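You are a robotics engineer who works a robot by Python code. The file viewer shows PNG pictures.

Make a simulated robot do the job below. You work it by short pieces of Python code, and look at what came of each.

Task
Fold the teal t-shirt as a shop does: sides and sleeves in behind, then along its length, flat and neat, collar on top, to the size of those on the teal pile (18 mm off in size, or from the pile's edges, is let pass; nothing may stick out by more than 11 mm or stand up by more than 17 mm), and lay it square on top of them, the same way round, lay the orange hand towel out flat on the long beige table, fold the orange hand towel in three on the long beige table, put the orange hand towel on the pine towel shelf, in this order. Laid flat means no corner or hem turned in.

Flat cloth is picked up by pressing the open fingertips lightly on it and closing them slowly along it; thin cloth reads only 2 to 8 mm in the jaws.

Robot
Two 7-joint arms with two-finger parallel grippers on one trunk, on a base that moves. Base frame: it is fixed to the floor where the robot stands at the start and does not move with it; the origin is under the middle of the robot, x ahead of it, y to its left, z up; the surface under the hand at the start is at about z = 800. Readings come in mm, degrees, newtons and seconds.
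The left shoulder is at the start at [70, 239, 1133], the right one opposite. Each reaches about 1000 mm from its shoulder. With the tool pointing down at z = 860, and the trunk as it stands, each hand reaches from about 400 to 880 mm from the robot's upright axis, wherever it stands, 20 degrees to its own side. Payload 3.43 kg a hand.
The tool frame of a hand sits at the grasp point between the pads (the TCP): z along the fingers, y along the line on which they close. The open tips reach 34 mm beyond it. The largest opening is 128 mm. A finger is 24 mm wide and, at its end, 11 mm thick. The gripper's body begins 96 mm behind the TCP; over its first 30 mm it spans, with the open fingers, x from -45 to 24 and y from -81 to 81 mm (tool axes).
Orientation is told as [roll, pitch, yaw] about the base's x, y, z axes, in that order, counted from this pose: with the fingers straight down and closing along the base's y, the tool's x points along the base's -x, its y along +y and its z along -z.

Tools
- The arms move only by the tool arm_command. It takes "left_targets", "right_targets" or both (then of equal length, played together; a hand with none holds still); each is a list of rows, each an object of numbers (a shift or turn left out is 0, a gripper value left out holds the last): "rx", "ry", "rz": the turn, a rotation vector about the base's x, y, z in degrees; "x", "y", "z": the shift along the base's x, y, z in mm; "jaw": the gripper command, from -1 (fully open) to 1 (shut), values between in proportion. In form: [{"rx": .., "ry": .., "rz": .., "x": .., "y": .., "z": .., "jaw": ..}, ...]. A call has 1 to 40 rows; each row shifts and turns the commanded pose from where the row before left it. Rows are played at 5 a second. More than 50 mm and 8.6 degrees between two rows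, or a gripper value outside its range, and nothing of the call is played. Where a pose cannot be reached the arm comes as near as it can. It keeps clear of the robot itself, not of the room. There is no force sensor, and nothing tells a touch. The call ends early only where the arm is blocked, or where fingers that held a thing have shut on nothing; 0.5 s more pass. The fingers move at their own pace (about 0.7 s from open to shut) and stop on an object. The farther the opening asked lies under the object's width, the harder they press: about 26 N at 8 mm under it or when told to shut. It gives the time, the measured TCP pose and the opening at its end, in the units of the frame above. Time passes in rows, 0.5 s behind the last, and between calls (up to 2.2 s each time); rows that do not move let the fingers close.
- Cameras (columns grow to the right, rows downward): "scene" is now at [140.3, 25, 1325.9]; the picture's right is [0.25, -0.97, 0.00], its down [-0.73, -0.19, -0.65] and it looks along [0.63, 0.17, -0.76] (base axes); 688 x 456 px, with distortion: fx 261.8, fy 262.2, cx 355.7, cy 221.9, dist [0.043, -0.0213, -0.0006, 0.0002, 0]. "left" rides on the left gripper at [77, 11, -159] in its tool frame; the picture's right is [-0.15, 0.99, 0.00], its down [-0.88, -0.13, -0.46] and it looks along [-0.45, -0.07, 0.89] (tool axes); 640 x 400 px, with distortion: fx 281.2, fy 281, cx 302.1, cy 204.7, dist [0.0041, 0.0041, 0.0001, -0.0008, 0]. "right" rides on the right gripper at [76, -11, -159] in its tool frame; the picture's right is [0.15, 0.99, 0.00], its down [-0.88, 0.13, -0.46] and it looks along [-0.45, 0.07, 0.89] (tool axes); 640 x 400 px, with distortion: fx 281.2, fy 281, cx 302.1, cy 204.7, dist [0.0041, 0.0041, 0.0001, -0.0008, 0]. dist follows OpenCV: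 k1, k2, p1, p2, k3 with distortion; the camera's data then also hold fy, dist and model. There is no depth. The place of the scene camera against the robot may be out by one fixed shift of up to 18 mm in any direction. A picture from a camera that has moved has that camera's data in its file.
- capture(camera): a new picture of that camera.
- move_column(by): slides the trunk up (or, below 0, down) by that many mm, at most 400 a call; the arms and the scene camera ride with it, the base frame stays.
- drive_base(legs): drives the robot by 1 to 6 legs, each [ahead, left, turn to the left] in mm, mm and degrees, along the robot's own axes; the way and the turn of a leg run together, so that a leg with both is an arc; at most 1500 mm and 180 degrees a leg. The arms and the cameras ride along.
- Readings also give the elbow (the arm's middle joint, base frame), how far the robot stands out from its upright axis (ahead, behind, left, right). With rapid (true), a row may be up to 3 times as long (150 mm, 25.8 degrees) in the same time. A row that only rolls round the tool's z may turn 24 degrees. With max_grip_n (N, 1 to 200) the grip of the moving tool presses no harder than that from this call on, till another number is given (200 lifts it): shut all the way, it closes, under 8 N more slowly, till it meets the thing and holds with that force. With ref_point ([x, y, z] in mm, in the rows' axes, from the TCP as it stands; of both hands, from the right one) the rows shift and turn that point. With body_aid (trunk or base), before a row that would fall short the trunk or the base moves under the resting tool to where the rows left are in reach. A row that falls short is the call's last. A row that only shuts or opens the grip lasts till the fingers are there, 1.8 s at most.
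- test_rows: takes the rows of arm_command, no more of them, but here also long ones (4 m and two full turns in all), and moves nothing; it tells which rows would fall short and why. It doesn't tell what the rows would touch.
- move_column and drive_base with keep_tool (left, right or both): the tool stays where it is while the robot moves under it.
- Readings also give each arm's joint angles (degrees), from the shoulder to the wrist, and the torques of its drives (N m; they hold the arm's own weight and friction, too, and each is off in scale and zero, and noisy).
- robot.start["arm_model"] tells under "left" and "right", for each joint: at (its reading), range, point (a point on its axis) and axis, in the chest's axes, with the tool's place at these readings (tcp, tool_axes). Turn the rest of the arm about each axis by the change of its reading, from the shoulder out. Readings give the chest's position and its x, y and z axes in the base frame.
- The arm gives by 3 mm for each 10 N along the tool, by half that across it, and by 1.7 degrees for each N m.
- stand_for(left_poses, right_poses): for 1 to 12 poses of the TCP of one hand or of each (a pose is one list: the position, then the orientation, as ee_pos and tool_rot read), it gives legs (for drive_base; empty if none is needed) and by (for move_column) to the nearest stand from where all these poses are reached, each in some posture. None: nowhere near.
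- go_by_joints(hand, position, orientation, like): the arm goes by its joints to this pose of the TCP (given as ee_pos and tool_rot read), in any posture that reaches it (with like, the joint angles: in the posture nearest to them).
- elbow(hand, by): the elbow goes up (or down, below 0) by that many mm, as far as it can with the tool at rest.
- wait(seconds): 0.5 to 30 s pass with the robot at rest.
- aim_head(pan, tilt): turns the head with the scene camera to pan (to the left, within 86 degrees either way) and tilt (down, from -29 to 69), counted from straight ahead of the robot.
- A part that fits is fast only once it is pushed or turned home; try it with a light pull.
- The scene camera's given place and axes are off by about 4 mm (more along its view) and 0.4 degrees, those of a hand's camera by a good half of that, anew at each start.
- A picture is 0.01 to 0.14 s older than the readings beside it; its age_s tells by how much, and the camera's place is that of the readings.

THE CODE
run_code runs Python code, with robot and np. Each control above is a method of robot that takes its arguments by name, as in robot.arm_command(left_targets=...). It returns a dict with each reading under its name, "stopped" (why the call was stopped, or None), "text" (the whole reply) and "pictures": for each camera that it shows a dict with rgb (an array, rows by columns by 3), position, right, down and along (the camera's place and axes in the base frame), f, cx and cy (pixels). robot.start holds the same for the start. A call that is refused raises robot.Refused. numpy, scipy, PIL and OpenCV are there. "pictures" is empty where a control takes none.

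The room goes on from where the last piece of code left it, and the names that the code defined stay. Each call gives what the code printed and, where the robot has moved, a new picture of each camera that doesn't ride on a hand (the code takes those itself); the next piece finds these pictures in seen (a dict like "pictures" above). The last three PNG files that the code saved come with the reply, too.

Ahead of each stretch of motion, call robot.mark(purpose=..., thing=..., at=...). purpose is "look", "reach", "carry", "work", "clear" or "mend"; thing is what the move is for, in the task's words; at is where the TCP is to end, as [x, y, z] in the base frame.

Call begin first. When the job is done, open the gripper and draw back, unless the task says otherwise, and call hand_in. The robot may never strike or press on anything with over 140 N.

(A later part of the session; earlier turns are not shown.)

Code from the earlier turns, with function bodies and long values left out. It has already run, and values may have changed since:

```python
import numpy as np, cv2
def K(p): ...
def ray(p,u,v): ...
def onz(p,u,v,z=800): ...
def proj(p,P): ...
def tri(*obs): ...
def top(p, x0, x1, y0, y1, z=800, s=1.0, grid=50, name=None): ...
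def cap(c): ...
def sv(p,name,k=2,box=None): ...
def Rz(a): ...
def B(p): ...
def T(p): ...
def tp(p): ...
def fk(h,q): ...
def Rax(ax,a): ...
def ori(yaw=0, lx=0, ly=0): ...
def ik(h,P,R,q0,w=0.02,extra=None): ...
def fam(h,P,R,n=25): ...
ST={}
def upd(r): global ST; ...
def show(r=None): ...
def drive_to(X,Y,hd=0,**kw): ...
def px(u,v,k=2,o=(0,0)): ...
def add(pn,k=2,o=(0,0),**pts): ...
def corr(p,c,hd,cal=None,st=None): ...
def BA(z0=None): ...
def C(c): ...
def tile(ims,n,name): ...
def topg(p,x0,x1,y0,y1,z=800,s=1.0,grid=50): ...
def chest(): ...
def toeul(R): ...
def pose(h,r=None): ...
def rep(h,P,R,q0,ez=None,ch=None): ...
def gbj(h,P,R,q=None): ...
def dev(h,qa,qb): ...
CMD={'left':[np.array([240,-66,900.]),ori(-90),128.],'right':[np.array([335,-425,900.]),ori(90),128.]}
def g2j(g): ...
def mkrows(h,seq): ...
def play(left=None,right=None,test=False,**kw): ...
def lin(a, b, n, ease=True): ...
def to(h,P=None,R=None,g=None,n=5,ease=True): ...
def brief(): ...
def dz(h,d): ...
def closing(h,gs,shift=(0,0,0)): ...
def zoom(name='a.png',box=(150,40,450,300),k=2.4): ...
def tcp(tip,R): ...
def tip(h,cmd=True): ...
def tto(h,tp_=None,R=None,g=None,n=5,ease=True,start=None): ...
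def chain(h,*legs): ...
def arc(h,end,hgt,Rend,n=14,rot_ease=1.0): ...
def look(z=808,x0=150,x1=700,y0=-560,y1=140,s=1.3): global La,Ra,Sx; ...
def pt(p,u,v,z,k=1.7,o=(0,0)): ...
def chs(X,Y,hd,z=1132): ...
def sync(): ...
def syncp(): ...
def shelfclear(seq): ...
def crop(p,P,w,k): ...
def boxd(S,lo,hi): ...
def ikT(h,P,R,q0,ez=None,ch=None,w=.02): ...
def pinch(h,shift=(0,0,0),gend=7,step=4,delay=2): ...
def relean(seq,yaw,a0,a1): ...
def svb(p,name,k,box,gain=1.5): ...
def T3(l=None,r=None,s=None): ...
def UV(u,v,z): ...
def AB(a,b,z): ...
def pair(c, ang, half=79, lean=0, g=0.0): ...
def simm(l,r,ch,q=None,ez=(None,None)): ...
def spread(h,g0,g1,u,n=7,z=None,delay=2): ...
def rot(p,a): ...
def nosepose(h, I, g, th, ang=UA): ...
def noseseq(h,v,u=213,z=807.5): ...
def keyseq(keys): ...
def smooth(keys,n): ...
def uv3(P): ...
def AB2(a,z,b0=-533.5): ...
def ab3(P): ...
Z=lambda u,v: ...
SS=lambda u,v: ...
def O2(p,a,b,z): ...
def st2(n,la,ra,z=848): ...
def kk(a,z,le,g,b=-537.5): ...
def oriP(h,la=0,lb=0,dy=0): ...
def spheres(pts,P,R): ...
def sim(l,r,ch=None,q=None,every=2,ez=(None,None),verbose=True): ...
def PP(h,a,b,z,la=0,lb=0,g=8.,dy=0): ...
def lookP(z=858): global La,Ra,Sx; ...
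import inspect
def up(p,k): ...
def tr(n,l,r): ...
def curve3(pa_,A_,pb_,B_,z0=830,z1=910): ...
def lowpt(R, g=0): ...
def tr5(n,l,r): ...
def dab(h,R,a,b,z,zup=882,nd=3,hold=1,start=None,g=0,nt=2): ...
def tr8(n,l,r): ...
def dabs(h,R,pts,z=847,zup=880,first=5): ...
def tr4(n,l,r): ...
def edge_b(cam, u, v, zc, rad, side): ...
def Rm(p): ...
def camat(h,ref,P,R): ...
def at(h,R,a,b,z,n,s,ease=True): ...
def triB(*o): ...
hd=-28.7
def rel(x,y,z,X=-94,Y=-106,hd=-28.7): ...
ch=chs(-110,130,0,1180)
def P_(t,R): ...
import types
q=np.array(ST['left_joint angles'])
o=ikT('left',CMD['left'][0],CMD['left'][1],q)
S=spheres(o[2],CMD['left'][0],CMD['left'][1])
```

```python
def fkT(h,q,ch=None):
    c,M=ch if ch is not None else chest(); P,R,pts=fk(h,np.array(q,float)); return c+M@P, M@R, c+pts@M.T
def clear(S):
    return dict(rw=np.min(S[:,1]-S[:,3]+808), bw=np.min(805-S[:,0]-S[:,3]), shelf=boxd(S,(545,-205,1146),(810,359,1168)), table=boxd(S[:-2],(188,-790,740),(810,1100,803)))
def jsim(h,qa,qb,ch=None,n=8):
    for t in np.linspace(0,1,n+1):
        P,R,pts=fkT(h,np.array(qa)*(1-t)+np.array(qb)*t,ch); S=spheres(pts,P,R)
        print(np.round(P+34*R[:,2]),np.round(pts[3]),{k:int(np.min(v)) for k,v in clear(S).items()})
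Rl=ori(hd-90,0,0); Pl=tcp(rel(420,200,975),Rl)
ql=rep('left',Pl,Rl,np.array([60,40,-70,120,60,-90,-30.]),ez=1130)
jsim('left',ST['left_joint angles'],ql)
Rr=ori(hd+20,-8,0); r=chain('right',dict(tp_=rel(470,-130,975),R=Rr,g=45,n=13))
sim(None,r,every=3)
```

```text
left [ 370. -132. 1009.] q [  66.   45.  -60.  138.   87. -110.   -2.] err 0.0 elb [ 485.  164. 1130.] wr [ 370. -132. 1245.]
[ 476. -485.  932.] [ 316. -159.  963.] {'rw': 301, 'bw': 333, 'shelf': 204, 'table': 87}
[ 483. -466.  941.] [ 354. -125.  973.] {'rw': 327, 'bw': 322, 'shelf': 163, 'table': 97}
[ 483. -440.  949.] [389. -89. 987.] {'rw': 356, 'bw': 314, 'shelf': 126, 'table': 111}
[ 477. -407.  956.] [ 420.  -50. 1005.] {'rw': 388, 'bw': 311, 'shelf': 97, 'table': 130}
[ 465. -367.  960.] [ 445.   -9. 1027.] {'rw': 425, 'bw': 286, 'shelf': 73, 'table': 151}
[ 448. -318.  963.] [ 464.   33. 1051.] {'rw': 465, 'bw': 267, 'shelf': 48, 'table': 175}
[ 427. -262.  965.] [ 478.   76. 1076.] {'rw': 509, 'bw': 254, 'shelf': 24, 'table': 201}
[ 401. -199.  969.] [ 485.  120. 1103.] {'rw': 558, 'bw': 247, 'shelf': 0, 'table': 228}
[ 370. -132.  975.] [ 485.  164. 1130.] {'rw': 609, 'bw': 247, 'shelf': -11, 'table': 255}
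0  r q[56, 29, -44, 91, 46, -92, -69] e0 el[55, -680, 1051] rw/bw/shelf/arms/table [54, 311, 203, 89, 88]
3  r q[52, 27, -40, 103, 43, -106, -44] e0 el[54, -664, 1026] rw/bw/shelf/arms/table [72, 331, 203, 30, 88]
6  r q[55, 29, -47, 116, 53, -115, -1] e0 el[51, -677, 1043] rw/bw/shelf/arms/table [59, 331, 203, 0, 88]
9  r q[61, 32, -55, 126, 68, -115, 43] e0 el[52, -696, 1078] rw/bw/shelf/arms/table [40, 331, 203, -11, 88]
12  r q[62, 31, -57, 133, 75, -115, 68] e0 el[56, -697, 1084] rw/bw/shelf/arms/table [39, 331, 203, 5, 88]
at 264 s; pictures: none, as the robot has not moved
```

```python
def dsim(a,b,z,n=6,qs=None):
    for t in np.linspace(0,1,n+1):
        X,Y,H=np.array(a)*(1-t)+np.array(b)*t; ch=chs(X,Y,H,z); out=[]
        for h in ('left','right'):
            P,R,pts=fkT(h,ST[h+'_joint angles'] if qs is None else qs[h],ch); S=spheres(pts,P,R); out.append((np.round(P+34*R[:,2]).tolist(),{k:int(np.min(v)) for k,v in clear(S).items()}))
        print(np.round([X,Y,H]),out)
dsim((-94,-106,-28.7),(-250,130,0),1248)
```

```text
[ -94. -106.  -29.] [([480.0, -480.0, 936.0], {'rw': 306, 'bw': 329, 'shelf': 199, 'table': 89}), ([490.0, -666.0, 939.0], {'rw': 52, 'bw': 302, 'shelf': 412, 'table': 209})]
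[-120.  -67.  -24.] [([483.0, -392.0, 936.0], {'rw': 387, 'bw': 326, 'shelf': 171, 'table': 89}), ([508.0, -576.0, 939.0], {'rw': 109, 'bw': 285, 'shelf': 324, 'table': 205})]
[-146.  -27.  -19.] [([482.0, -301.0, 936.0], {'rw': 468, 'bw': 327, 'shelf': 116, 'table': 89}), ([522.0, -483.0, 939.0], {'rw': 167, 'bw': 272, 'shelf': 233, 'table': 198})]
[-172.   12.  -14.] [([477.0, -208.0, 936.0], {'rw': 551, 'bw': 333, 'shelf': 93, 'table': 89}), ([532.0, -386.0, 939.0], {'rw': 229, 'bw': 264, 'shelf': 142, 'table': 192})]
[-198.   51.  -10.] [([467.0, -114.0, 936.0], {'rw': 635, 'bw': 343, 'shelf': 102, 'table': 89}), ([537.0, -286.0, 939.0], {'rw': 294, 'bw': 261, 'shelf': 59, 'table': 188})]
[-224.   91.   -5.] [([453.0, -19.0, 936.0], {'rw': 721, 'bw': 357, 'shelf': 115, 'table': 90}), ([536.0, -185.0, 939.0], {'rw': 363, 'bw': 262, 'shelf': 33, 'table': 186})]
[-250.  130.    0.] [([433.0, 77.0, 936.0], {'rw': 808, 'bw': 376, 'shelf': 132, 'table': 98}), ([531.0, -81.0, 939.0], {'rw': 433, 'bw': 269, 'shelf': 37, 'table': 184})]
at 264 s; pictures: none, as the robot has not moved
```

```python
robot.mark(purpose='reach',thing='orange hand towel',at=B([382,83,960]).tolist())
drive_to(-285,130,0); sync(); brief(); print(ST['stopped'],ST['robot x, y, heading'],T([ST['robot x, y, heading'][0],ST['robot x, y, heading'][1],0]))
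upd(robot.aim_head(pan=3,tilt=42))
Sx=C('scene'); La=C('left'); Ra=C('right')
up(La,2).save('b.png'); up(Sx,2).save('a.png')
```

```text
left [378.7  68.4 958.4] d [0. 0. 0.] rot err [0. 0. 0.] gap 0.0 elb [ 96. 282. 963.] q [  44.   -8.  -45.   96.   -3. -113.  -24.] tq [22.85, -7.18, 2.83, 6.8, -0.51, 0.18, -0.1]
right [478.3 -90.9 963.2] d [0. 0. 0.] rot err [0. 0. 0.] gap 0.0 elb [ 117. -302. 1058.] q [ 57.  29. -45.  90.  47. -90. -75.] tq [25.55, 3.5, 7.14, 4.63, -0.23, 0.21, 0.0]
t 266.7 chest [-279.9  127.2 1247.6]
None [-310.8, 1.3, 24.1] [-282.50344602  129.57674555    0.        ]
at 268 s; pictures: scene, b.png, a.png
```

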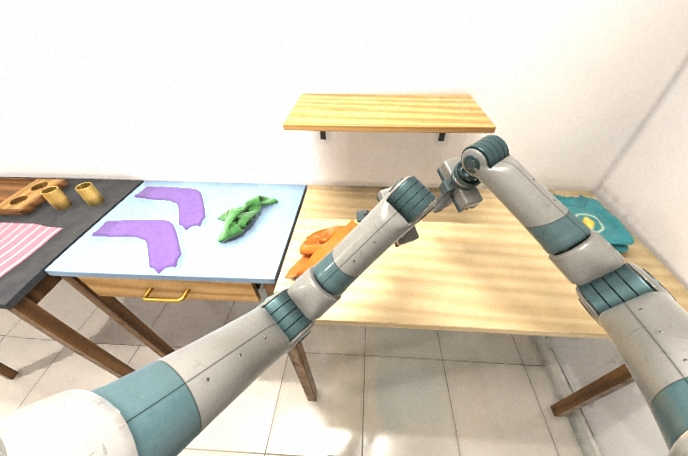

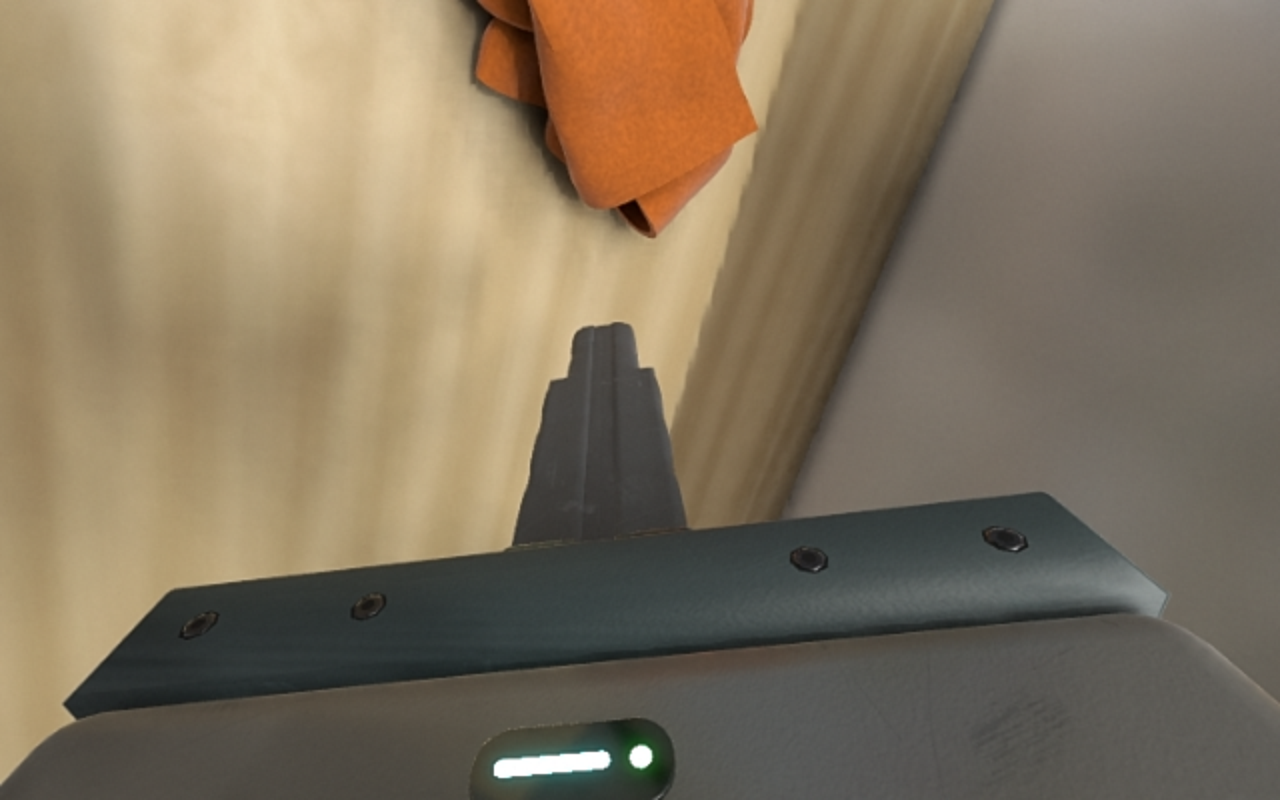

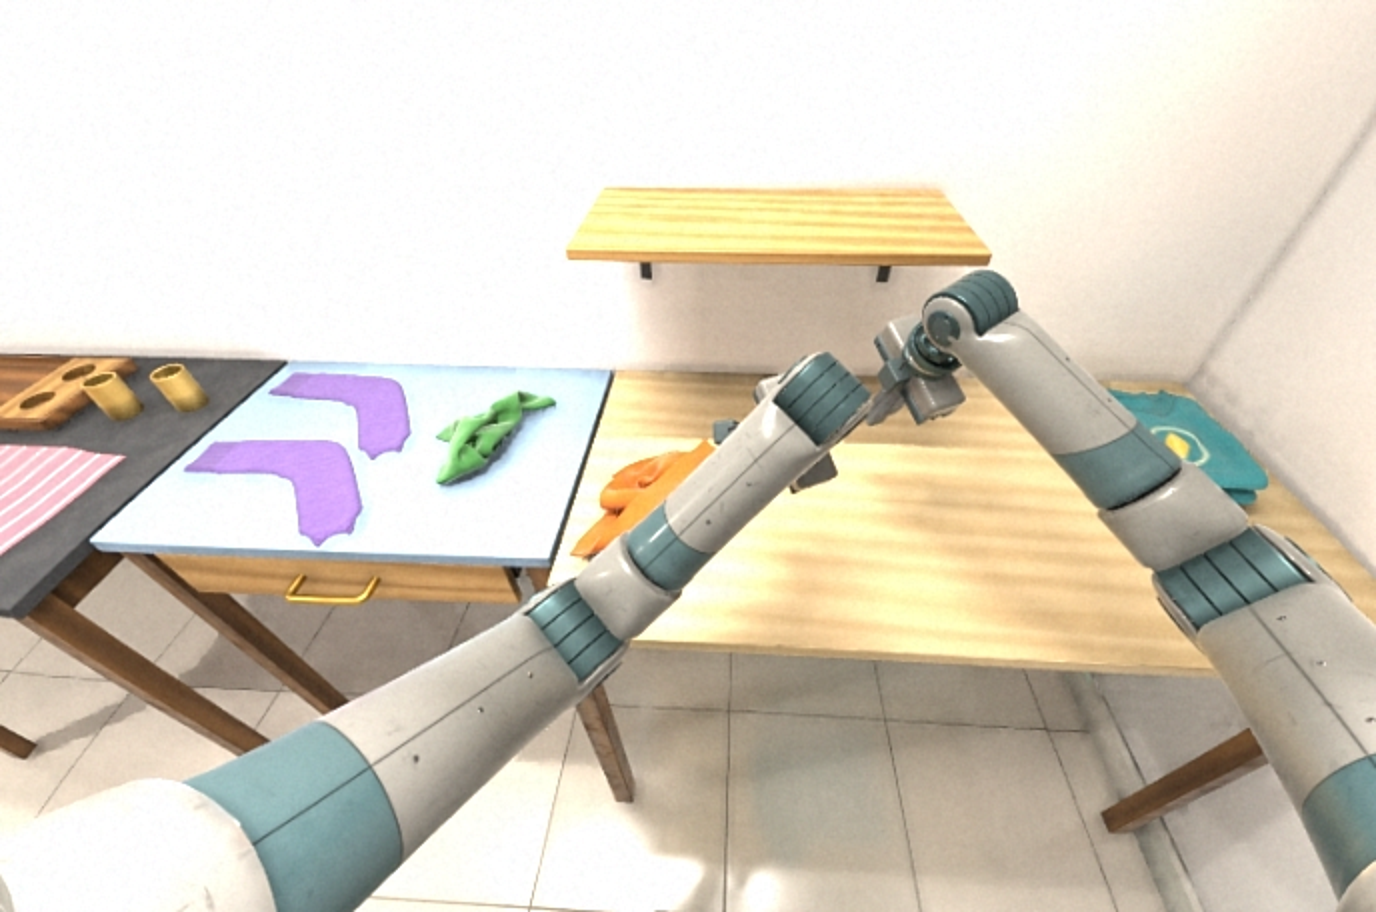

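```python
LA0=La; SA0=Sx
Rl=ori(-180,-8,22); Rr=ori(10,-12,-32)
l=chain('left',dict(tp_=np.array([312,385,900.]),R=Rl,g=40,n=16))
r=chain('right',dict(tp_=np.array([490,90,925.]),R=Rr,g=40,n=16))
sim(l,r,every=2)
print('elbow out'); sim(l,r,every=4,ez=(1080,1080))
play(left=l,right=r,test=True)
```

```text
0  l q[44, -6, -44, 98, -1, -112, -27] e0 el[99, 297, 958] r q[57, 28, -44, 88, 47, -91, -72] e0 el[124, -296, 1055] rw/bw/shelf/arms/table [437, 302, 64, 109, 106]
2  l q[43, 1, -44, 105, 6, -111, -35] e0 el[96, 345, 948] r q[58, 25, -42, 85, 47, -94, -63] e0 el[134, -275, 1053] rw/bw/shelf/arms/table [457, 291, 55, 127, 99]
4  l q[41, 9, -42, 113, 17, -107, -47] e0 el[88, 412, 943] r q[58, 21, -39, 81, 48, -96, -51] e0 el[144, -248, 1051] rw/bw/shelf/arms/table [483, 278, 47, 148, 99]
6  l q[40, 19, -39, 117, 30, -102, -62] e0 el[72, 487, 950] r q[58, 17, -35, 76, 48, -98, -38] e0 el[151, -220, 1047] rw/bw/shelf/arms/table [511, 268, 46, 179, 111]
8  l q[39, 29, -36, 118, 44, -96, -81] e0 el[52, 556, 967] r q[57, 13, -30, 73, 48, -99, -23] e0 el[155, -194, 1041] rw/bw/shelf/arms/table [537, 265, 54, 215, 135]
10  l q[39, 37, -33, 115, 57, -92, -101] e0 el[32, 606, 989] r q[56, 9, -26, 71, 48, -99, -9] e0 el[153, -171, 1032] rw/bw/shelf/arms/table [559, 268, 60, 252, 159]
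12  l q[39, 42, -32, 112, 67, -91, -120] e0 el[19, 638, 1010] r q[54, 7, -22, 71, 47, -98, 4] e0 el[149, -153, 1020] rw/bw/shelf/arms/table [578, 276, 62, 286, 149]
14  l q[40, 45, -32, 108, 72, -92, -134] e0 el[12, 655, 1024] r q[52, 5, -19, 71, 46, -97, 13] e0 el[143, -139, 1010] rw/bw/shelf/arms/table [593, 285, 66, 310, 139]
15  l q[40, 46, -32, 107, 74, -93, -139] e0 el[11, 660, 1028] r q[52, 4, -18, 72, 45, -97, 16] e0 el[141, -135, 1006] rw/bw/shelf/arms/table [598, 288, 67, 318, 135]
elbow out
0  l q[66, 7, -74, 98, 32, -103, 6] e0 el[184, 386, 1080] r q[61, 31, -52, 88, 51, -86, -68] e0 el[127, -315, 1080] rw/bw/shelf/arms/table [418, 302, 64, 109, 187]
4  l q[66, 24, -76, 112, 39, -91, -16] e0 el[163, 508, 1092] r q[61, 24, -47, 81, 54, -92, -47] e0 el[147, -270, 1074] rw/bw/shelf/arms/table [460, 278, 47, 148, 180]
8  l q[67, 45, -77, 118, 55, -70, -59] e0 el[96, 641, 1129] r q[60, 17, -40, 73, 56, -94, -19] e0 el[158, -220, 1061] rw/bw/shelf/arms/table [508, 265, 54, 215, 175]
12  l q[67, 56, -75, 112, 78, -64, -112] e0 el[39, 701, 1152] r q[57, 12, -32, 71, 56, -92, 8] e0 el[154, -186, 1036] rw/bw/shelf/arms/table [544, 276, 62, 286, 164]
15  l q[67, 59, -75, 107, 87, -68, -134] e0 el[25, 713, 1160] r q[54, 9, -28, 72, 54, -91, 21] e0 el[147, -171, 1021] rw/bw/shelf/arms/table [559, 288, 67, 318, 150]
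every row is in reach
at 268 s; pictures: scene
```

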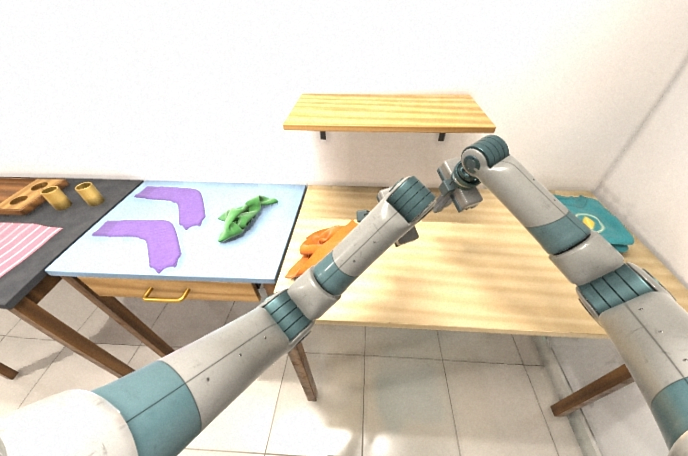

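```python
robot.mark(purpose='reach',thing='orange hand towel',at=B(l[-1][0]).tolist())
play(left=l,right=r); brief()
Sx=C('scene'); La=C('left'); Ra=C('right')
svb(La,'a.png',2,(0,0,640,400),1.3); svb(Ra,'b.png',2,(0,0,640,400),1.3); svb(Sx,'c.png',7,(270,195,420,300),1.0)
```

```text
Traceback (most recent call last):
  File "code142", line 2, in <module>
    play(left=l,right=r); brief()
    ~~~~^^^^^^^^^^^^^^^^
  File "code18", line 19, in play
    r=upd(robot.arm_command(**a,**kw));CMD.update(new)
          ~~~~~~~~~~~~~~~~~^^^^^^^^^^
Refused: row 7 steps farther than a row can; nothing moved
at 268 s; pictures: scene
```

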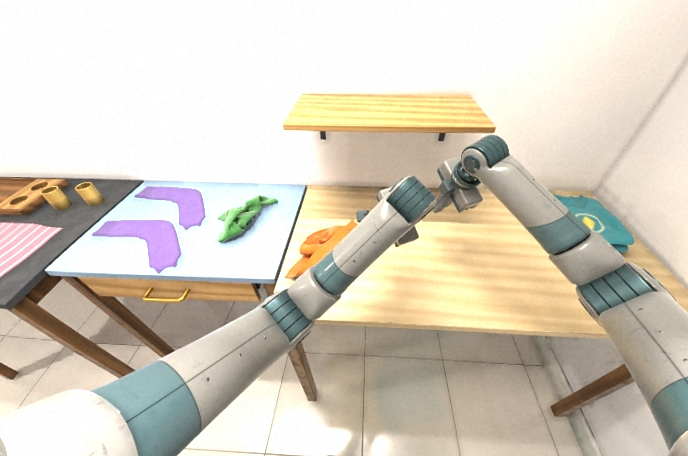

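```python
from scipy.spatial.transform import Rotation as Rot
def steps(h,seq):
    P,R=CMD[h][0],CMD[h][1]; d=[];a=[]
    for s in seq:
        d.append(np.linalg.norm(s[0]-P)); a.append(np.degrees(Rot.from_matrix(s[1]@R.T).magnitude())); P,R=s[0],s[1]
    return round(max(d),1),round(max(a),1)
l=chain('left',dict(tp_=np.array([312,385,900.]),R=Rl,g=40,n=18))
r=chain('right',dict(tp_=np.array([490,90,925.]),R=Rr,g=40,n=18))
print(steps('left',l),steps('right',r))
robot.mark(purpose='reach',thing='orange hand towel',at=B(l[-1][0]).tolist())
play(left=l,right=r); brief()
Sx=C('scene'); La=C('left'); Ra=C('right')
svb(La,'a.png',2,(0,0,640,400),1.3); svb(Ra,'b.png',2,(0,0,640,400),1.3); svb(Sx,'c.png',7,(270,195,420,300),1.0)
```

```text
(np.float64(24.6), np.float64(8.0)) (np.float64(11.6), np.float64(8.1))
left [307.4 399.  931.3] d [-0.   1.3  0.1] rot err [ 0.  0. -0.] gap 39.9 elb [  10.  669. 1037.] q [  42.   47.  -34.  108.   75.  -92. -137.] tq [19.46, 8.92, 6.88, 4.26, 0.13, 0.29, -0.02]
right [483.3  73.3 953.3] d [0.  1.2 0.2] rot err [0.1 0.1 0.1] gap 39.9 elb [ 138. -135. 1007.] q [ 52.   4. -18.  72.  46. -97.  16.] tq [27.77, -0.04, 2.58, 6.96, 0.45, 0.27, -0.08]
t 272.7 chest [-280.3  130.3 1246.8]
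at 273 s; pictures: scene, a.png, b.png, c.png
```

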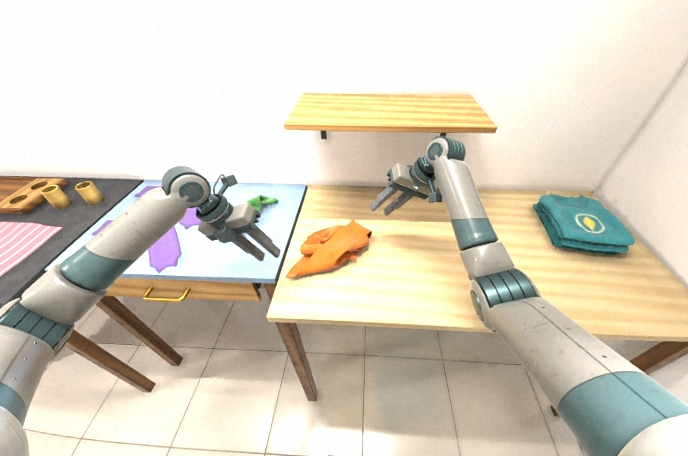

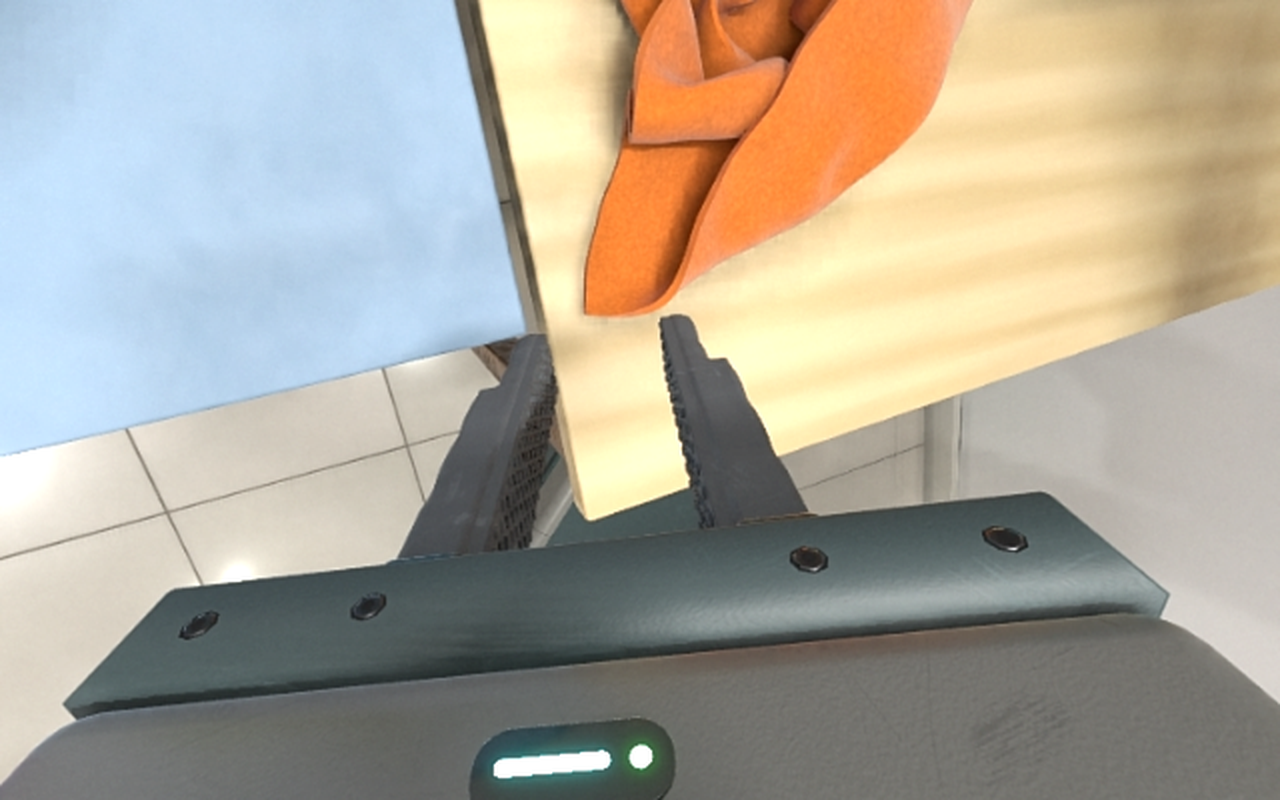

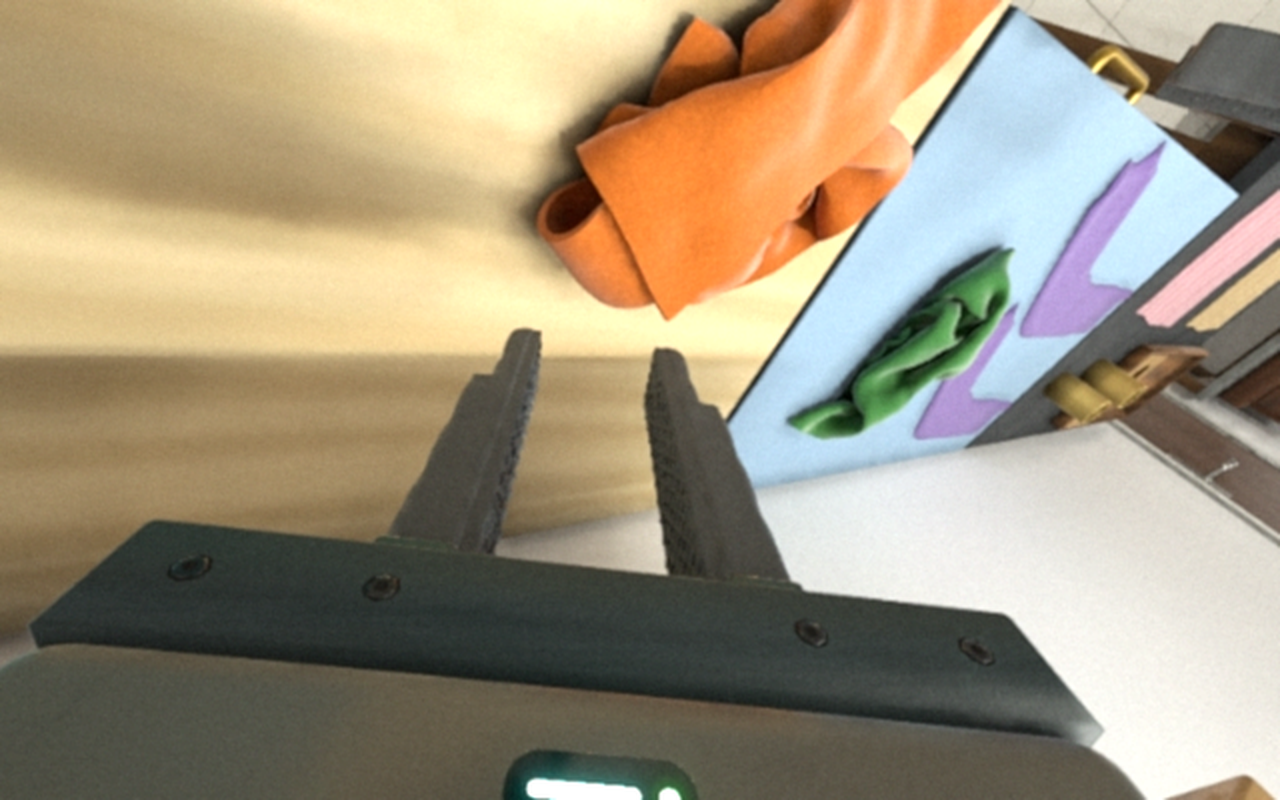

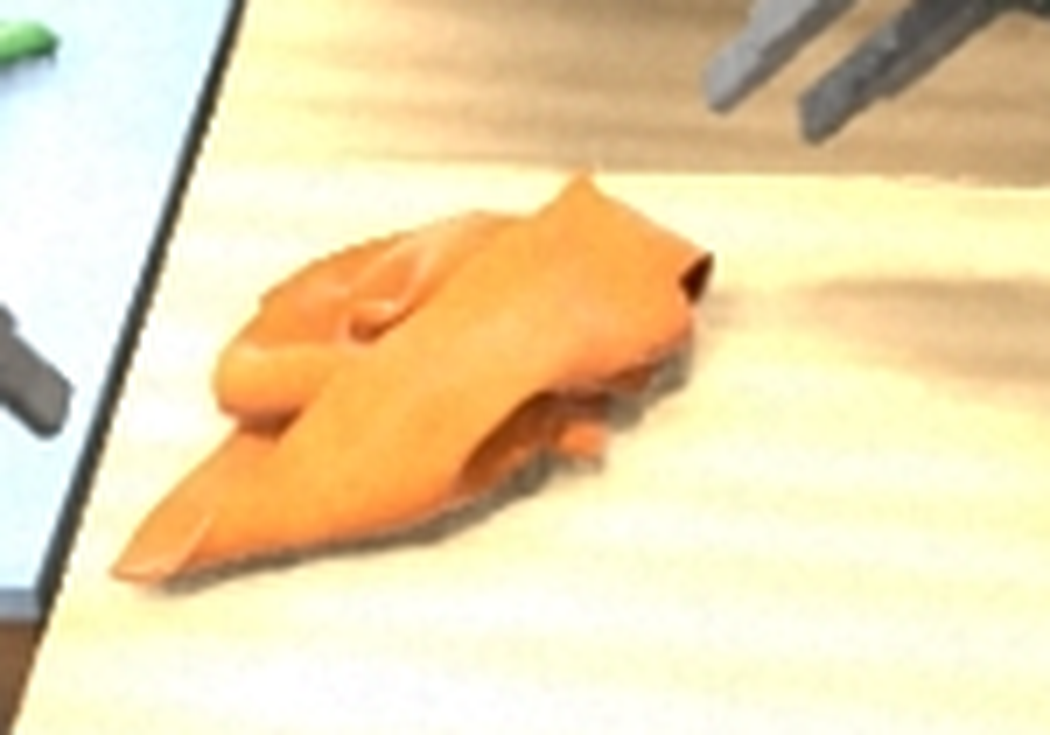

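```python
def triT(n,*o):
    out=tri(*o); print(n,np.round(out[0],1),np.round(out[1],1).tolist()); return out[0]
os_=(270,195)
Bc=triT('B',(La,*px(585,314)),(Sx,*px(110,574,7,os_)))
Ac=triT('A',(LA0,*px(757,128)),(Ra,*px(668,320)),(Sx,*px(585,171,7,os_)))
triT('A2',(LA0,*px(757,128)),(Ra,*px(668,320)))
def curveT(pa_,A_,pb_,B_,z0=795,z1=900):
    Bp=np.array(B_,float)
    def dist(q):
        best=1e9
        for i in range(len(Bp)-1):
            d=Bp[i+1]-Bp[i]; t=np.clip((q-Bp[i])@d/(d@d),0,1); best=min(best,np.linalg.norm(q-Bp[i]-t*d))
        return best
    for (u,v) in A_:
        zs=np.arange(z0,z1,0.5); ds=np.array([dist(np.array(proj(pb_,onz(pa_,u,v,z))).ravel()[:2]) for z in zs])
        idx=[i for i in range(1,len(zs)-1) if ds[i]<=ds[i-1] and ds[i]<ds[i+1] and ds[i]<1.5]
        print((round(u,1),round(v,1)),[(np.round(onz(pa_,u,v,zs[i])).tolist(),round(float(ds[i]),1)) for i in idx])
print('A long edge'); curveT(Ra,[px(*p_) for p_ in [(660,306),(650,288),(635,258),(615,220),(595,184),(580,152)]],LA0,[px(*p_) for p_ in [(757,128),(730,146),(690,171),(650,193),(615,207),(595,208)]])
print('A hem'); curveT(Ra,[px(*p_) for p_ in [(680,311),(700,297),(725,285),(750,262)]],LA0,[px(*p_) for p_ in [(757,128),(748,100),(737,68),(728,35),(716,0)]])
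print('B hem'); curveT(La,[px(*p_) for p_ in [(605,316),(630,316),(655,308),(675,288),(690,250),(705,205),(740,140)]],Sx,[px(*p_,7,os_) for p_ in [(110,574),(140,582),(165,580),(185,560),(205,520),(215,505),(260,460),(310,400),(350,350)]])
print('B long'); curveT(La,[px(*p_) for p_ in [(586,285),(592,240),(604,195),(622,150)]],Sx,[px(*p_,7,os_) for p_ in [(110,574),(130,545),(160,510),(200,470),(238,428)]])
svb(Ra,'a.png',7,(255,60,410,175),1.3); svb(LA0,'b.png',7,(260,0,400,130),1.5); svb(La,'c.png',7,(260,60,400,180),1.2)
```

```text
B [312.5 362.1 806.1] [[0.2, -0.3], [-0.1, 0.1]]
A [506.5 171.8 868.9] [[-0.2, 0.8], [0.3, 0.6], [-0.1, 0.2]]
A2 [506.9 172.5 867.8] [[-0.4, 0.0], [0.1, 0.4]]
A long edge
(329.8, 152.8) [([500.0, 165.0, 865.0], 0.0)]
(324.8, 143.8) [([492.0, 156.0, 861.0], 0.1)]
(317.2, 128.8) [([480.0, 144.0, 856.0], 0.0)]
(307.2, 109.8) [([466.0, 130.0, 847.0], 0.0)]
(297.2, 91.8) [([455.0, 120.0, 836.0], 0.1)]
(289.8, 75.8) []
A hem
(339.8, 155.2) [([502.0, 180.0, 865.0], 0.0)]
(349.8, 148.2) [([491.0, 187.0, 867.0], 0.1)]
(362.2, 142.2) [([476.0, 187.0, 878.0], 0.1)]
(374.8, 130.8) [([466.0, 204.0, 870.0], 0.0)]
B hem
(302.2, 157.8) [([309.0, 352.0, 808.0], 0.0)]
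(314.8, 157.8) [([307.0, 339.0, 812.0], 0.0)]
(327.2, 153.8) [([309.0, 328.0, 820.0], 0.1)]
(337.2, 143.8) [([319.0, 321.0, 832.0], 0.0)]
(344.8, 124.8) [([336.0, 312.0, 835.0], 0.1)]
(352.2, 102.2) [([356.0, 301.0, 835.0], 0.1)]
(369.8, 69.8) [([382.0, 284.0, 844.0], 0.1)]
B long
(292.8, 142.2) [([327.0, 358.0, 804.0], 0.0)]
(295.8, 119.8) [([349.0, 350.0, 802.0], 0.0)]
(301.8, 97.2) [([369.0, 339.0, 802.0], 0.0)]
(310.8, 74.8) [([389.0, 327.0, 806.0], 0.0)]
at 273 s; pictures: a.png, b.png, c.png
```

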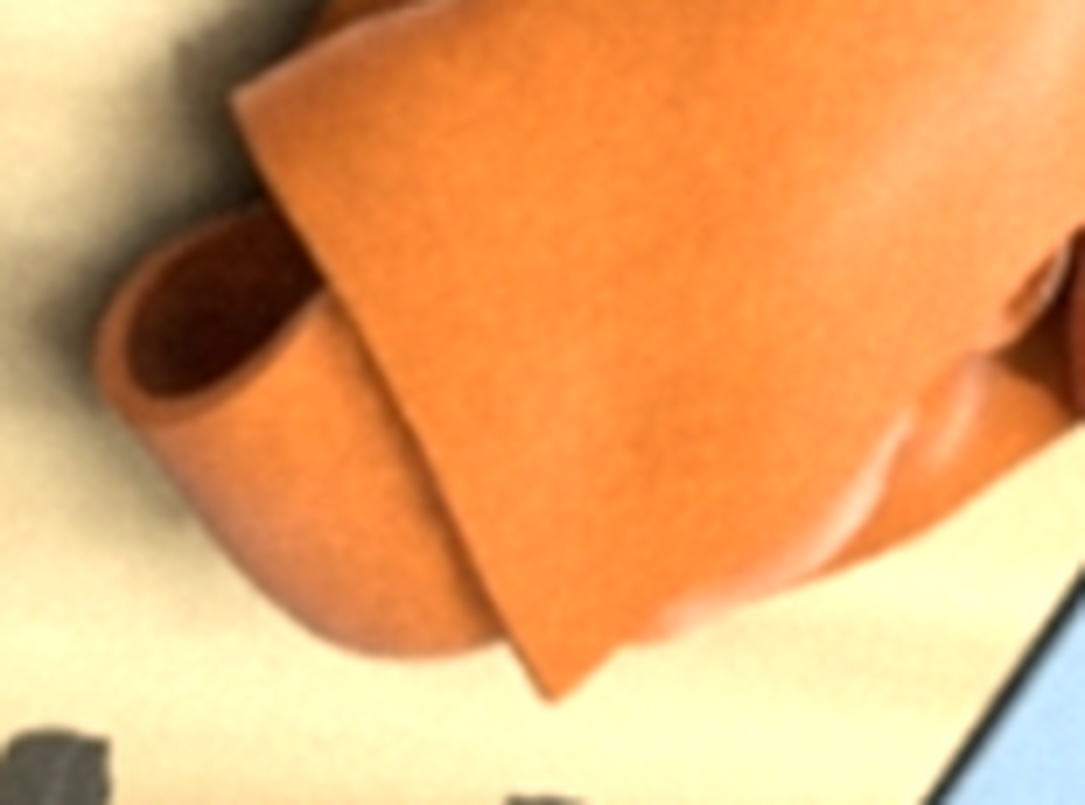

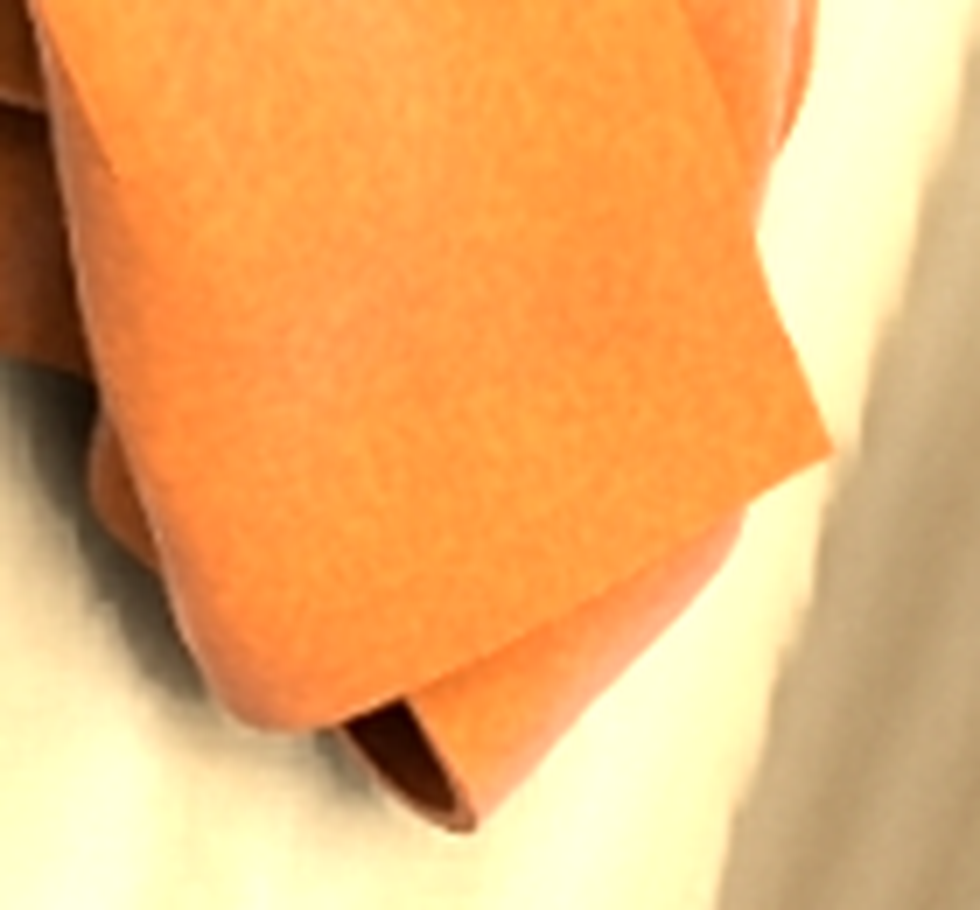

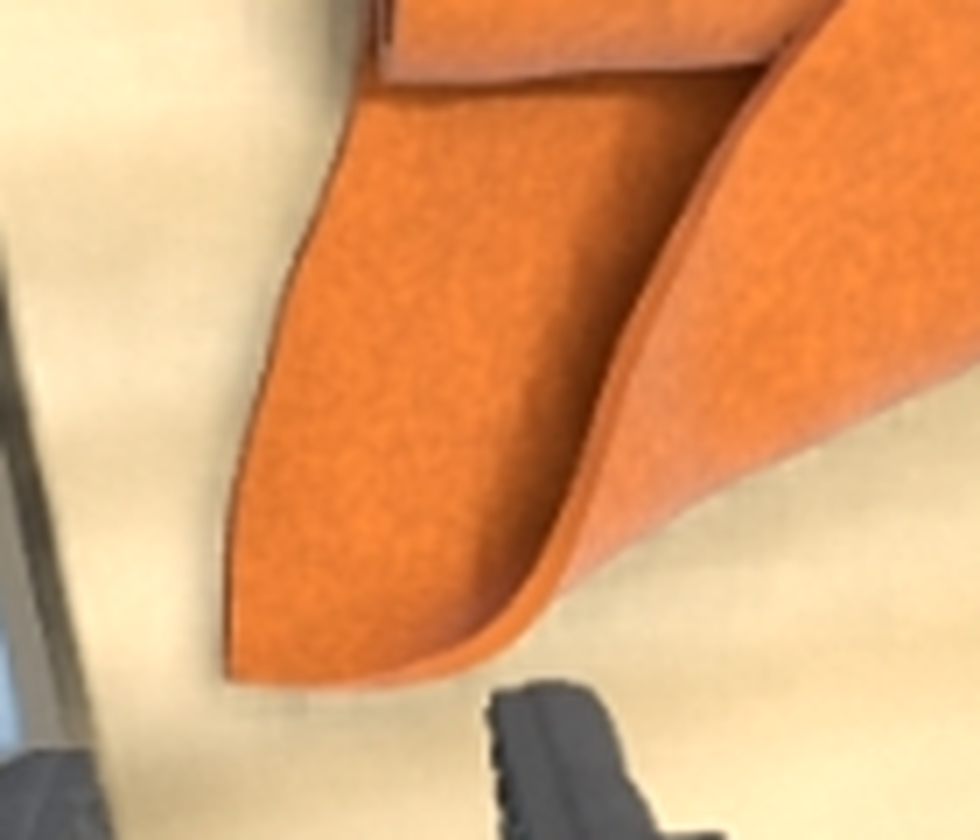

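```python
def oriv(zdir,ydir):
    z=np.array(zdir,float); z/=np.linalg.norm(z); y=np.array(ydir,float); y-=z*(y@z); y/=np.linalg.norm(y); return np.column_stack([np.cross(y,z),y,z])
print(np.round(ori(0,0,-60),2))
RA=oriv([0.10,np.sin(np.radians(68)),-np.cos(np.radians(68))],[-0.2,0.2,0.95]); print(np.round(RA,2))
RB=ori(-190,0,4)
ch=chs(-105,130,0,1200)
qR=np.array(ST['right_joint angles']); qL=np.array(ST['left_joint angles'])
def rp(h,t,R,q,ez=None):
    o=ikT(h,tcp(np.array(t,float),R),R,q,ez=ez,ch=ch); S=spheres(o[2],tcp(np.array(t,float),R),R)
    print(h,t,np.round(o[0]).tolist(),'err',round(o[1],1),'elb',np.round(o[2][3]).tolist(),{k:int(np.min(v)) for k,v in clear(S).items()}); return o[0]
q=rp('right',(490,90,925),ori(10,-12,-32),qR,1080); q=rp('right',(499,180,860),RA,q,1080)
q=rp('right',(400,30,1100),ori(45,0,-60),q,1100); q=rp('right',(290,-15,1350),ori(90,0,-50),q,1200); q=rp('right',(450,-15,1050),ori(45,0,-50),q,1080); q=rp('right',(720,-15,815),ori(0,-15,-45),q,1030)
q=rp('left',(312,385,900),ori(-180,-8,22),qL,1080); q=rp('left',(326,348,803),RB,q,1080)
q=rp('left',(300,300,1100),ori(-135,0,40),q,1100); q=rp('left',(290,275,1350),ori(-90,0,50),q,1200); q=rp('left',(450,275,1050),ori(-45,0,50),q,1080); q=rp('left',(720,275,815),ori(0,-15,45),q,1030)
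```

```text
[[-1.    0.    0.  ]
 [ 0.    0.5   0.87]
 [ 0.    0.87 -0.5 ]]
[[-0.98 -0.19  0.1 ]
 [ 0.02  0.39  0.92]
 [-0.21  0.9  -0.37]]
right (490, 90, 925) [68.0, 39.0, -69.0, 115.0, 76.0, -69.0, 62.0] err 0.0 elb [302.0, -354.0, 1080.0] {'rw': 379, 'bw': 288, 'shelf': 67, 'table': 187}
right (499, 180, 860) [71.0, 37.0, -101.0, 97.0, 149.0, -18.0, -7.0] err 0.1 elb [311.0, -341.0, 1080.0] {'rw': 389, 'bw': 266, 'shelf': 142, 'table': 36}
right (400, 30, 1100) [63.0, 56.0, -48.0, 121.0, 117.0, -62.0, 12.0] err 0.0 elb [212.0, -451.0, 1100.0] {'rw': 285, 'bw': 330, 'shelf': 70, 'table': 225}
right (290, -15, 1350) [85.0, 26.0, -5.0, 116.0, 124.0, -113.0, 18.0] err 0.1 elb [356.0, -298.0, 1201.0] {'rw': 437, 'bw': 373, 'shelf': 141, 'table': 299}
right (450, -15, 1050) [60.0, 52.0, -44.0, 111.0, 110.0, -76.0, 8.0] err 0.0 elb [228.0, -432.0, 1080.0] {'rw': 303, 'bw': 280, 'shelf': 23, 'table': 204}
right (720, -15, 815) [62.0, 26.0, -58.0, 49.0, 102.0, -63.0, 5.0] err 0.0 elb [328.0, -274.0, 1030.0] {'rw': 453, 'bw': 68, 'shelf': 100, 'table': 45}
left (312, 385, 900) [37.0, 69.0, -38.0, 140.0, 83.0, -79.0, -118.0] err 0.0 elb [91.0, 761.0, 1080.0] {'rw': 1169, 'bw': 418, 'shelf': 191, 'table': 176}
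left (326, 348, 803) [64.0, 53.0, -82.0, 132.0, 71.0, -87.0, -112.0] err 0.0 elb [226.0, 690.0, 1080.0] {'rw': 1087, 'bw': 378, 'shelf': 180, 'table': 106}
left (300, 300, 1100) [59.0, 57.0, -27.0, 135.0, 115.0, -88.0, -58.0] err 0.0 elb [194.0, 719.0, 1100.0] {'rw': 1115, 'bw': 425, 'shelf': 194, 'table': 220}
left (290, 275, 1350) [85.0, 27.0, -5.0, 116.0, 124.0, -113.0, 17.0] err 0.1 elb [353.0, 560.0, 1201.0] {'rw': 1095, 'bw': 376, 'shelf': 208, 'table': 299}
left (450, 275, 1050) [60.0, 52.0, -44.0, 111.0, 111.0, -77.0, 8.0] err 0.0 elb [226.0, 690.0, 1080.0] {'rw': 1095, 'bw': 280, 'shelf': 38, 'table': 204}
left (720, 275, 815) [62.0, 26.0, -57.0, 49.0, 101.0, -63.0, 5.0] err 0.0 elb [327.0, 531.0, 1030.0] {'rw': 1092, 'bw': 68, 'shelf': 140, 'table': 45}
at 273 s; pictures: none, as the robot has not moved
```

```python
robot.mark(purpose='reach',thing='orange hand towel',at=B(tcp(np.array([499,180,860.]),RA)).tolist())
drive_to(-135,130,0,keep_tool='both'); print(ST['stopped']); sync(); brief(); print(tip('left'),tip('right'))
Sx=C('scene'); La=C('left'); Ra=C('right')
print(np.round(proj(La,Bc)*2),np.round(proj(Ra,Ac)*2))
svb(La,'a.png',2,(0,0,640,400),1.2); svb(Ra,'b.png',2,(0,0,640,400),1.2)
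```

```text
None
left [306.1 399.2 931.3] d [0. 0. 0.] rot err [0. 0. 0.] gap 39.9 elb [  58.  730. 1054.] q [  26.   60.  -29.  134.   76.  -86. -124.] tq [12.72, 12.78, 5.94, 2.94, 0.03, 0.25, -0.03]
right [481.2  73.4 954. ] d [0. 0. 0.] rot err [0. 0. 0.] gap 39.9 elb [ 206. -154.  921.] q [  36.    7.  -17.  107.   47. -110.   31.] tq [20.81, -0.59, 2.0, 5.44, 0.21, 0.35, -0.07]
t 276.3 chest [-135.4  130.9 1247.2]
[310.80847382 386.58267181 900.09699719] [487.84331009  91.22419291 925.83936219]
[[585. 311.]] [[666. 324.]]
at 276 s; pictures: scene, a.png, b.png
```

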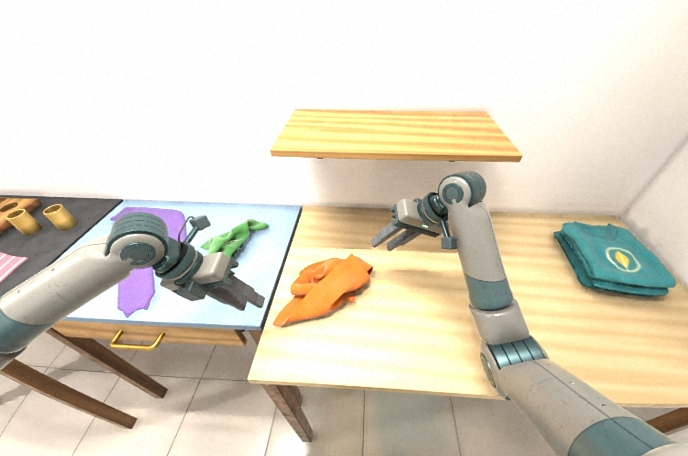

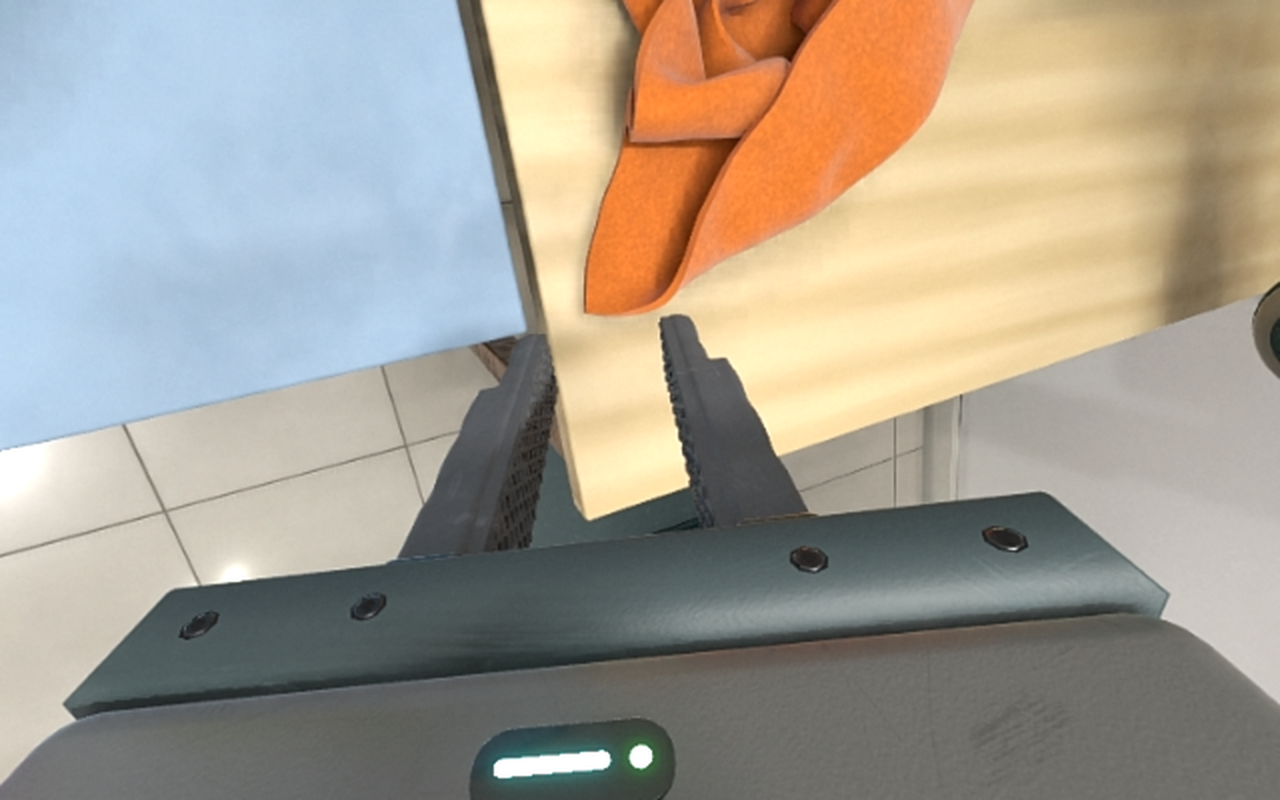

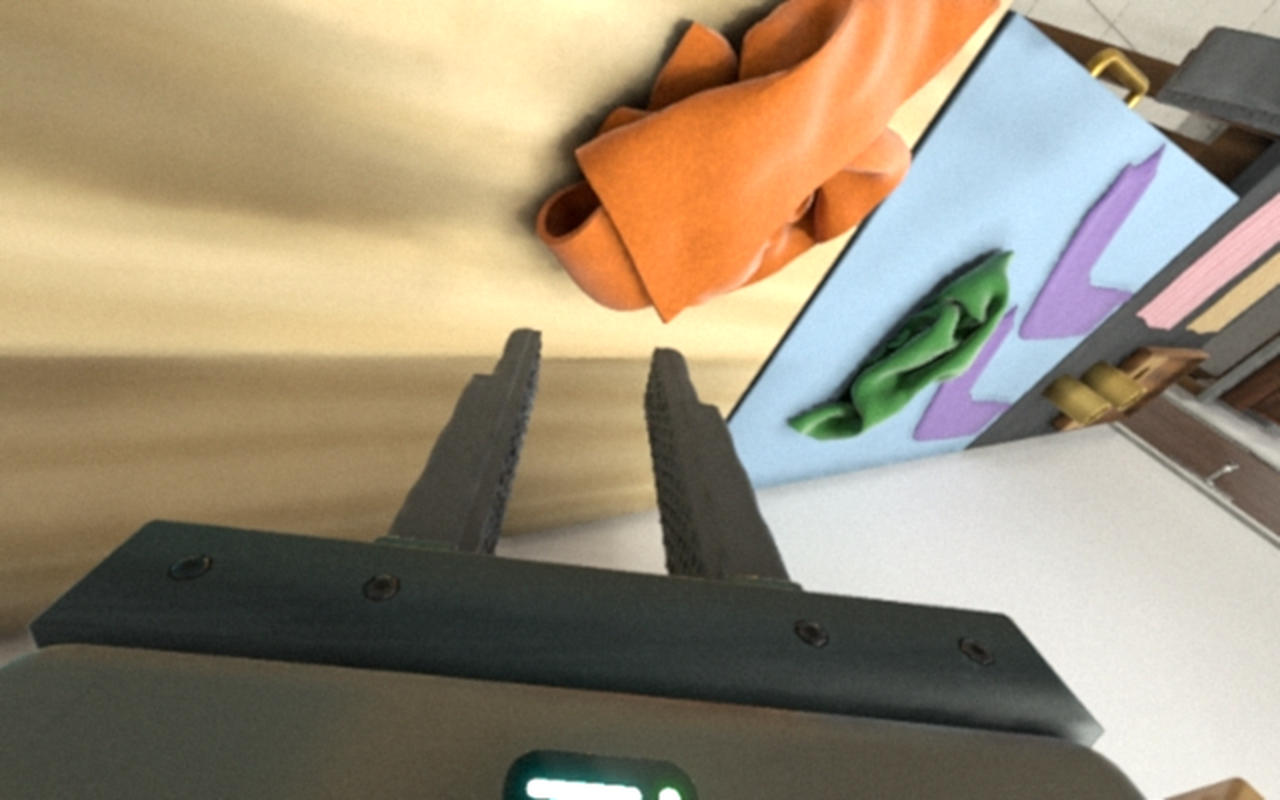

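```python
upd(robot.elbow(hand='right',by=130)); syncp(); brief()
zA=RA[:,2]; yA=RA[:,1]
gA=30
padlow=np.array([499,176,852.]); tA=padlow+yA*gA/2
print('tipA',tA)
r=chain('right',dict(tp_=tA-zA*45+[0,0,4],R=RA,g=gA,n=9))
RB=ori(-190,0,3.5); tB=np.array([325,348,802.6])
l=chain('left',dict(tp_=tB+[0,6,32],R=ori(-190,0,6),g=36,n=9))
print(steps('left',l),steps('right',r)); sim(l,r)
```

```text
left [306.3 398.7 931.1] d [0. 0. 0.] rot err [-0.   0.1 -0.1] gap 39.9 elb [  57.  731. 1054.] q [  26.   60.  -29.  134.   76.  -86. -124.] tq [12.09, 12.47, 6.3, 3.23, 0.04, 0.37, -0.07]
right [481.5  73.1 953.7] d [0. 0. 0.] rot err [0. 0. 0.] gap 39.9 elb [ 248. -316. 1045.] q [ 54.  32. -54. 107.  69. -77.  51.] tq [23.0, 3.76, 7.62, 3.26, 0.14, 0.5, -0.06]
t 278.1 chest [-135.   130.3 1247.9]
tipA [496.20722933 181.77879745 865.55750464]
(np.float64(11.1), np.float64(2.9)) (np.float64(9.5), np.float64(5.3))
0  l q[27, 59, -30, 133, 75, -87, -125] e0 el[65, 725, 1050] r q[53, 32, -54, 106, 70, -75, 49] e0 el[246, -316, 1037] rw/bw/shelf/arms/table [417, 288, 67, 315, 162]
2  l q[30, 55, -34, 131, 72, -92, -125] e0 el[86, 709, 1036] r q[49, 32, -51, 103, 75, -69, 44] e0 el[229, -318, 1016] rw/bw/shelf/arms/table [416, 284, 66, 308, 141]
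4  l q[33, 51, -39, 129, 69, -97, -126] e0 el[112, 687, 1022] r q[43, 31, -47, 99, 82, -62, 35] e0 el[208, -313, 987] rw/bw/shelf/arms/table [421, 280, 82, 288, 112]
6  l q[36, 47, -44, 127, 66, -102, -127] e0 el[133, 666, 1012] r q[38, 29, -42, 93, 91, -59, 24] e0 el[190, -298, 959] rw/bw/shelf/arms/table [436, 276, 112, 262, 84]
8  l q[37, 45, -47, 125, 64, -104, -128] e0 el[146, 652, 1006] r q[35, 27, -40, 89, 96, -58, 17] e0 el[179, -284, 942] rw/bw/shelf/arms/table [450, 274, 137, 246, 63]
at 278 s; pictures: scene
```

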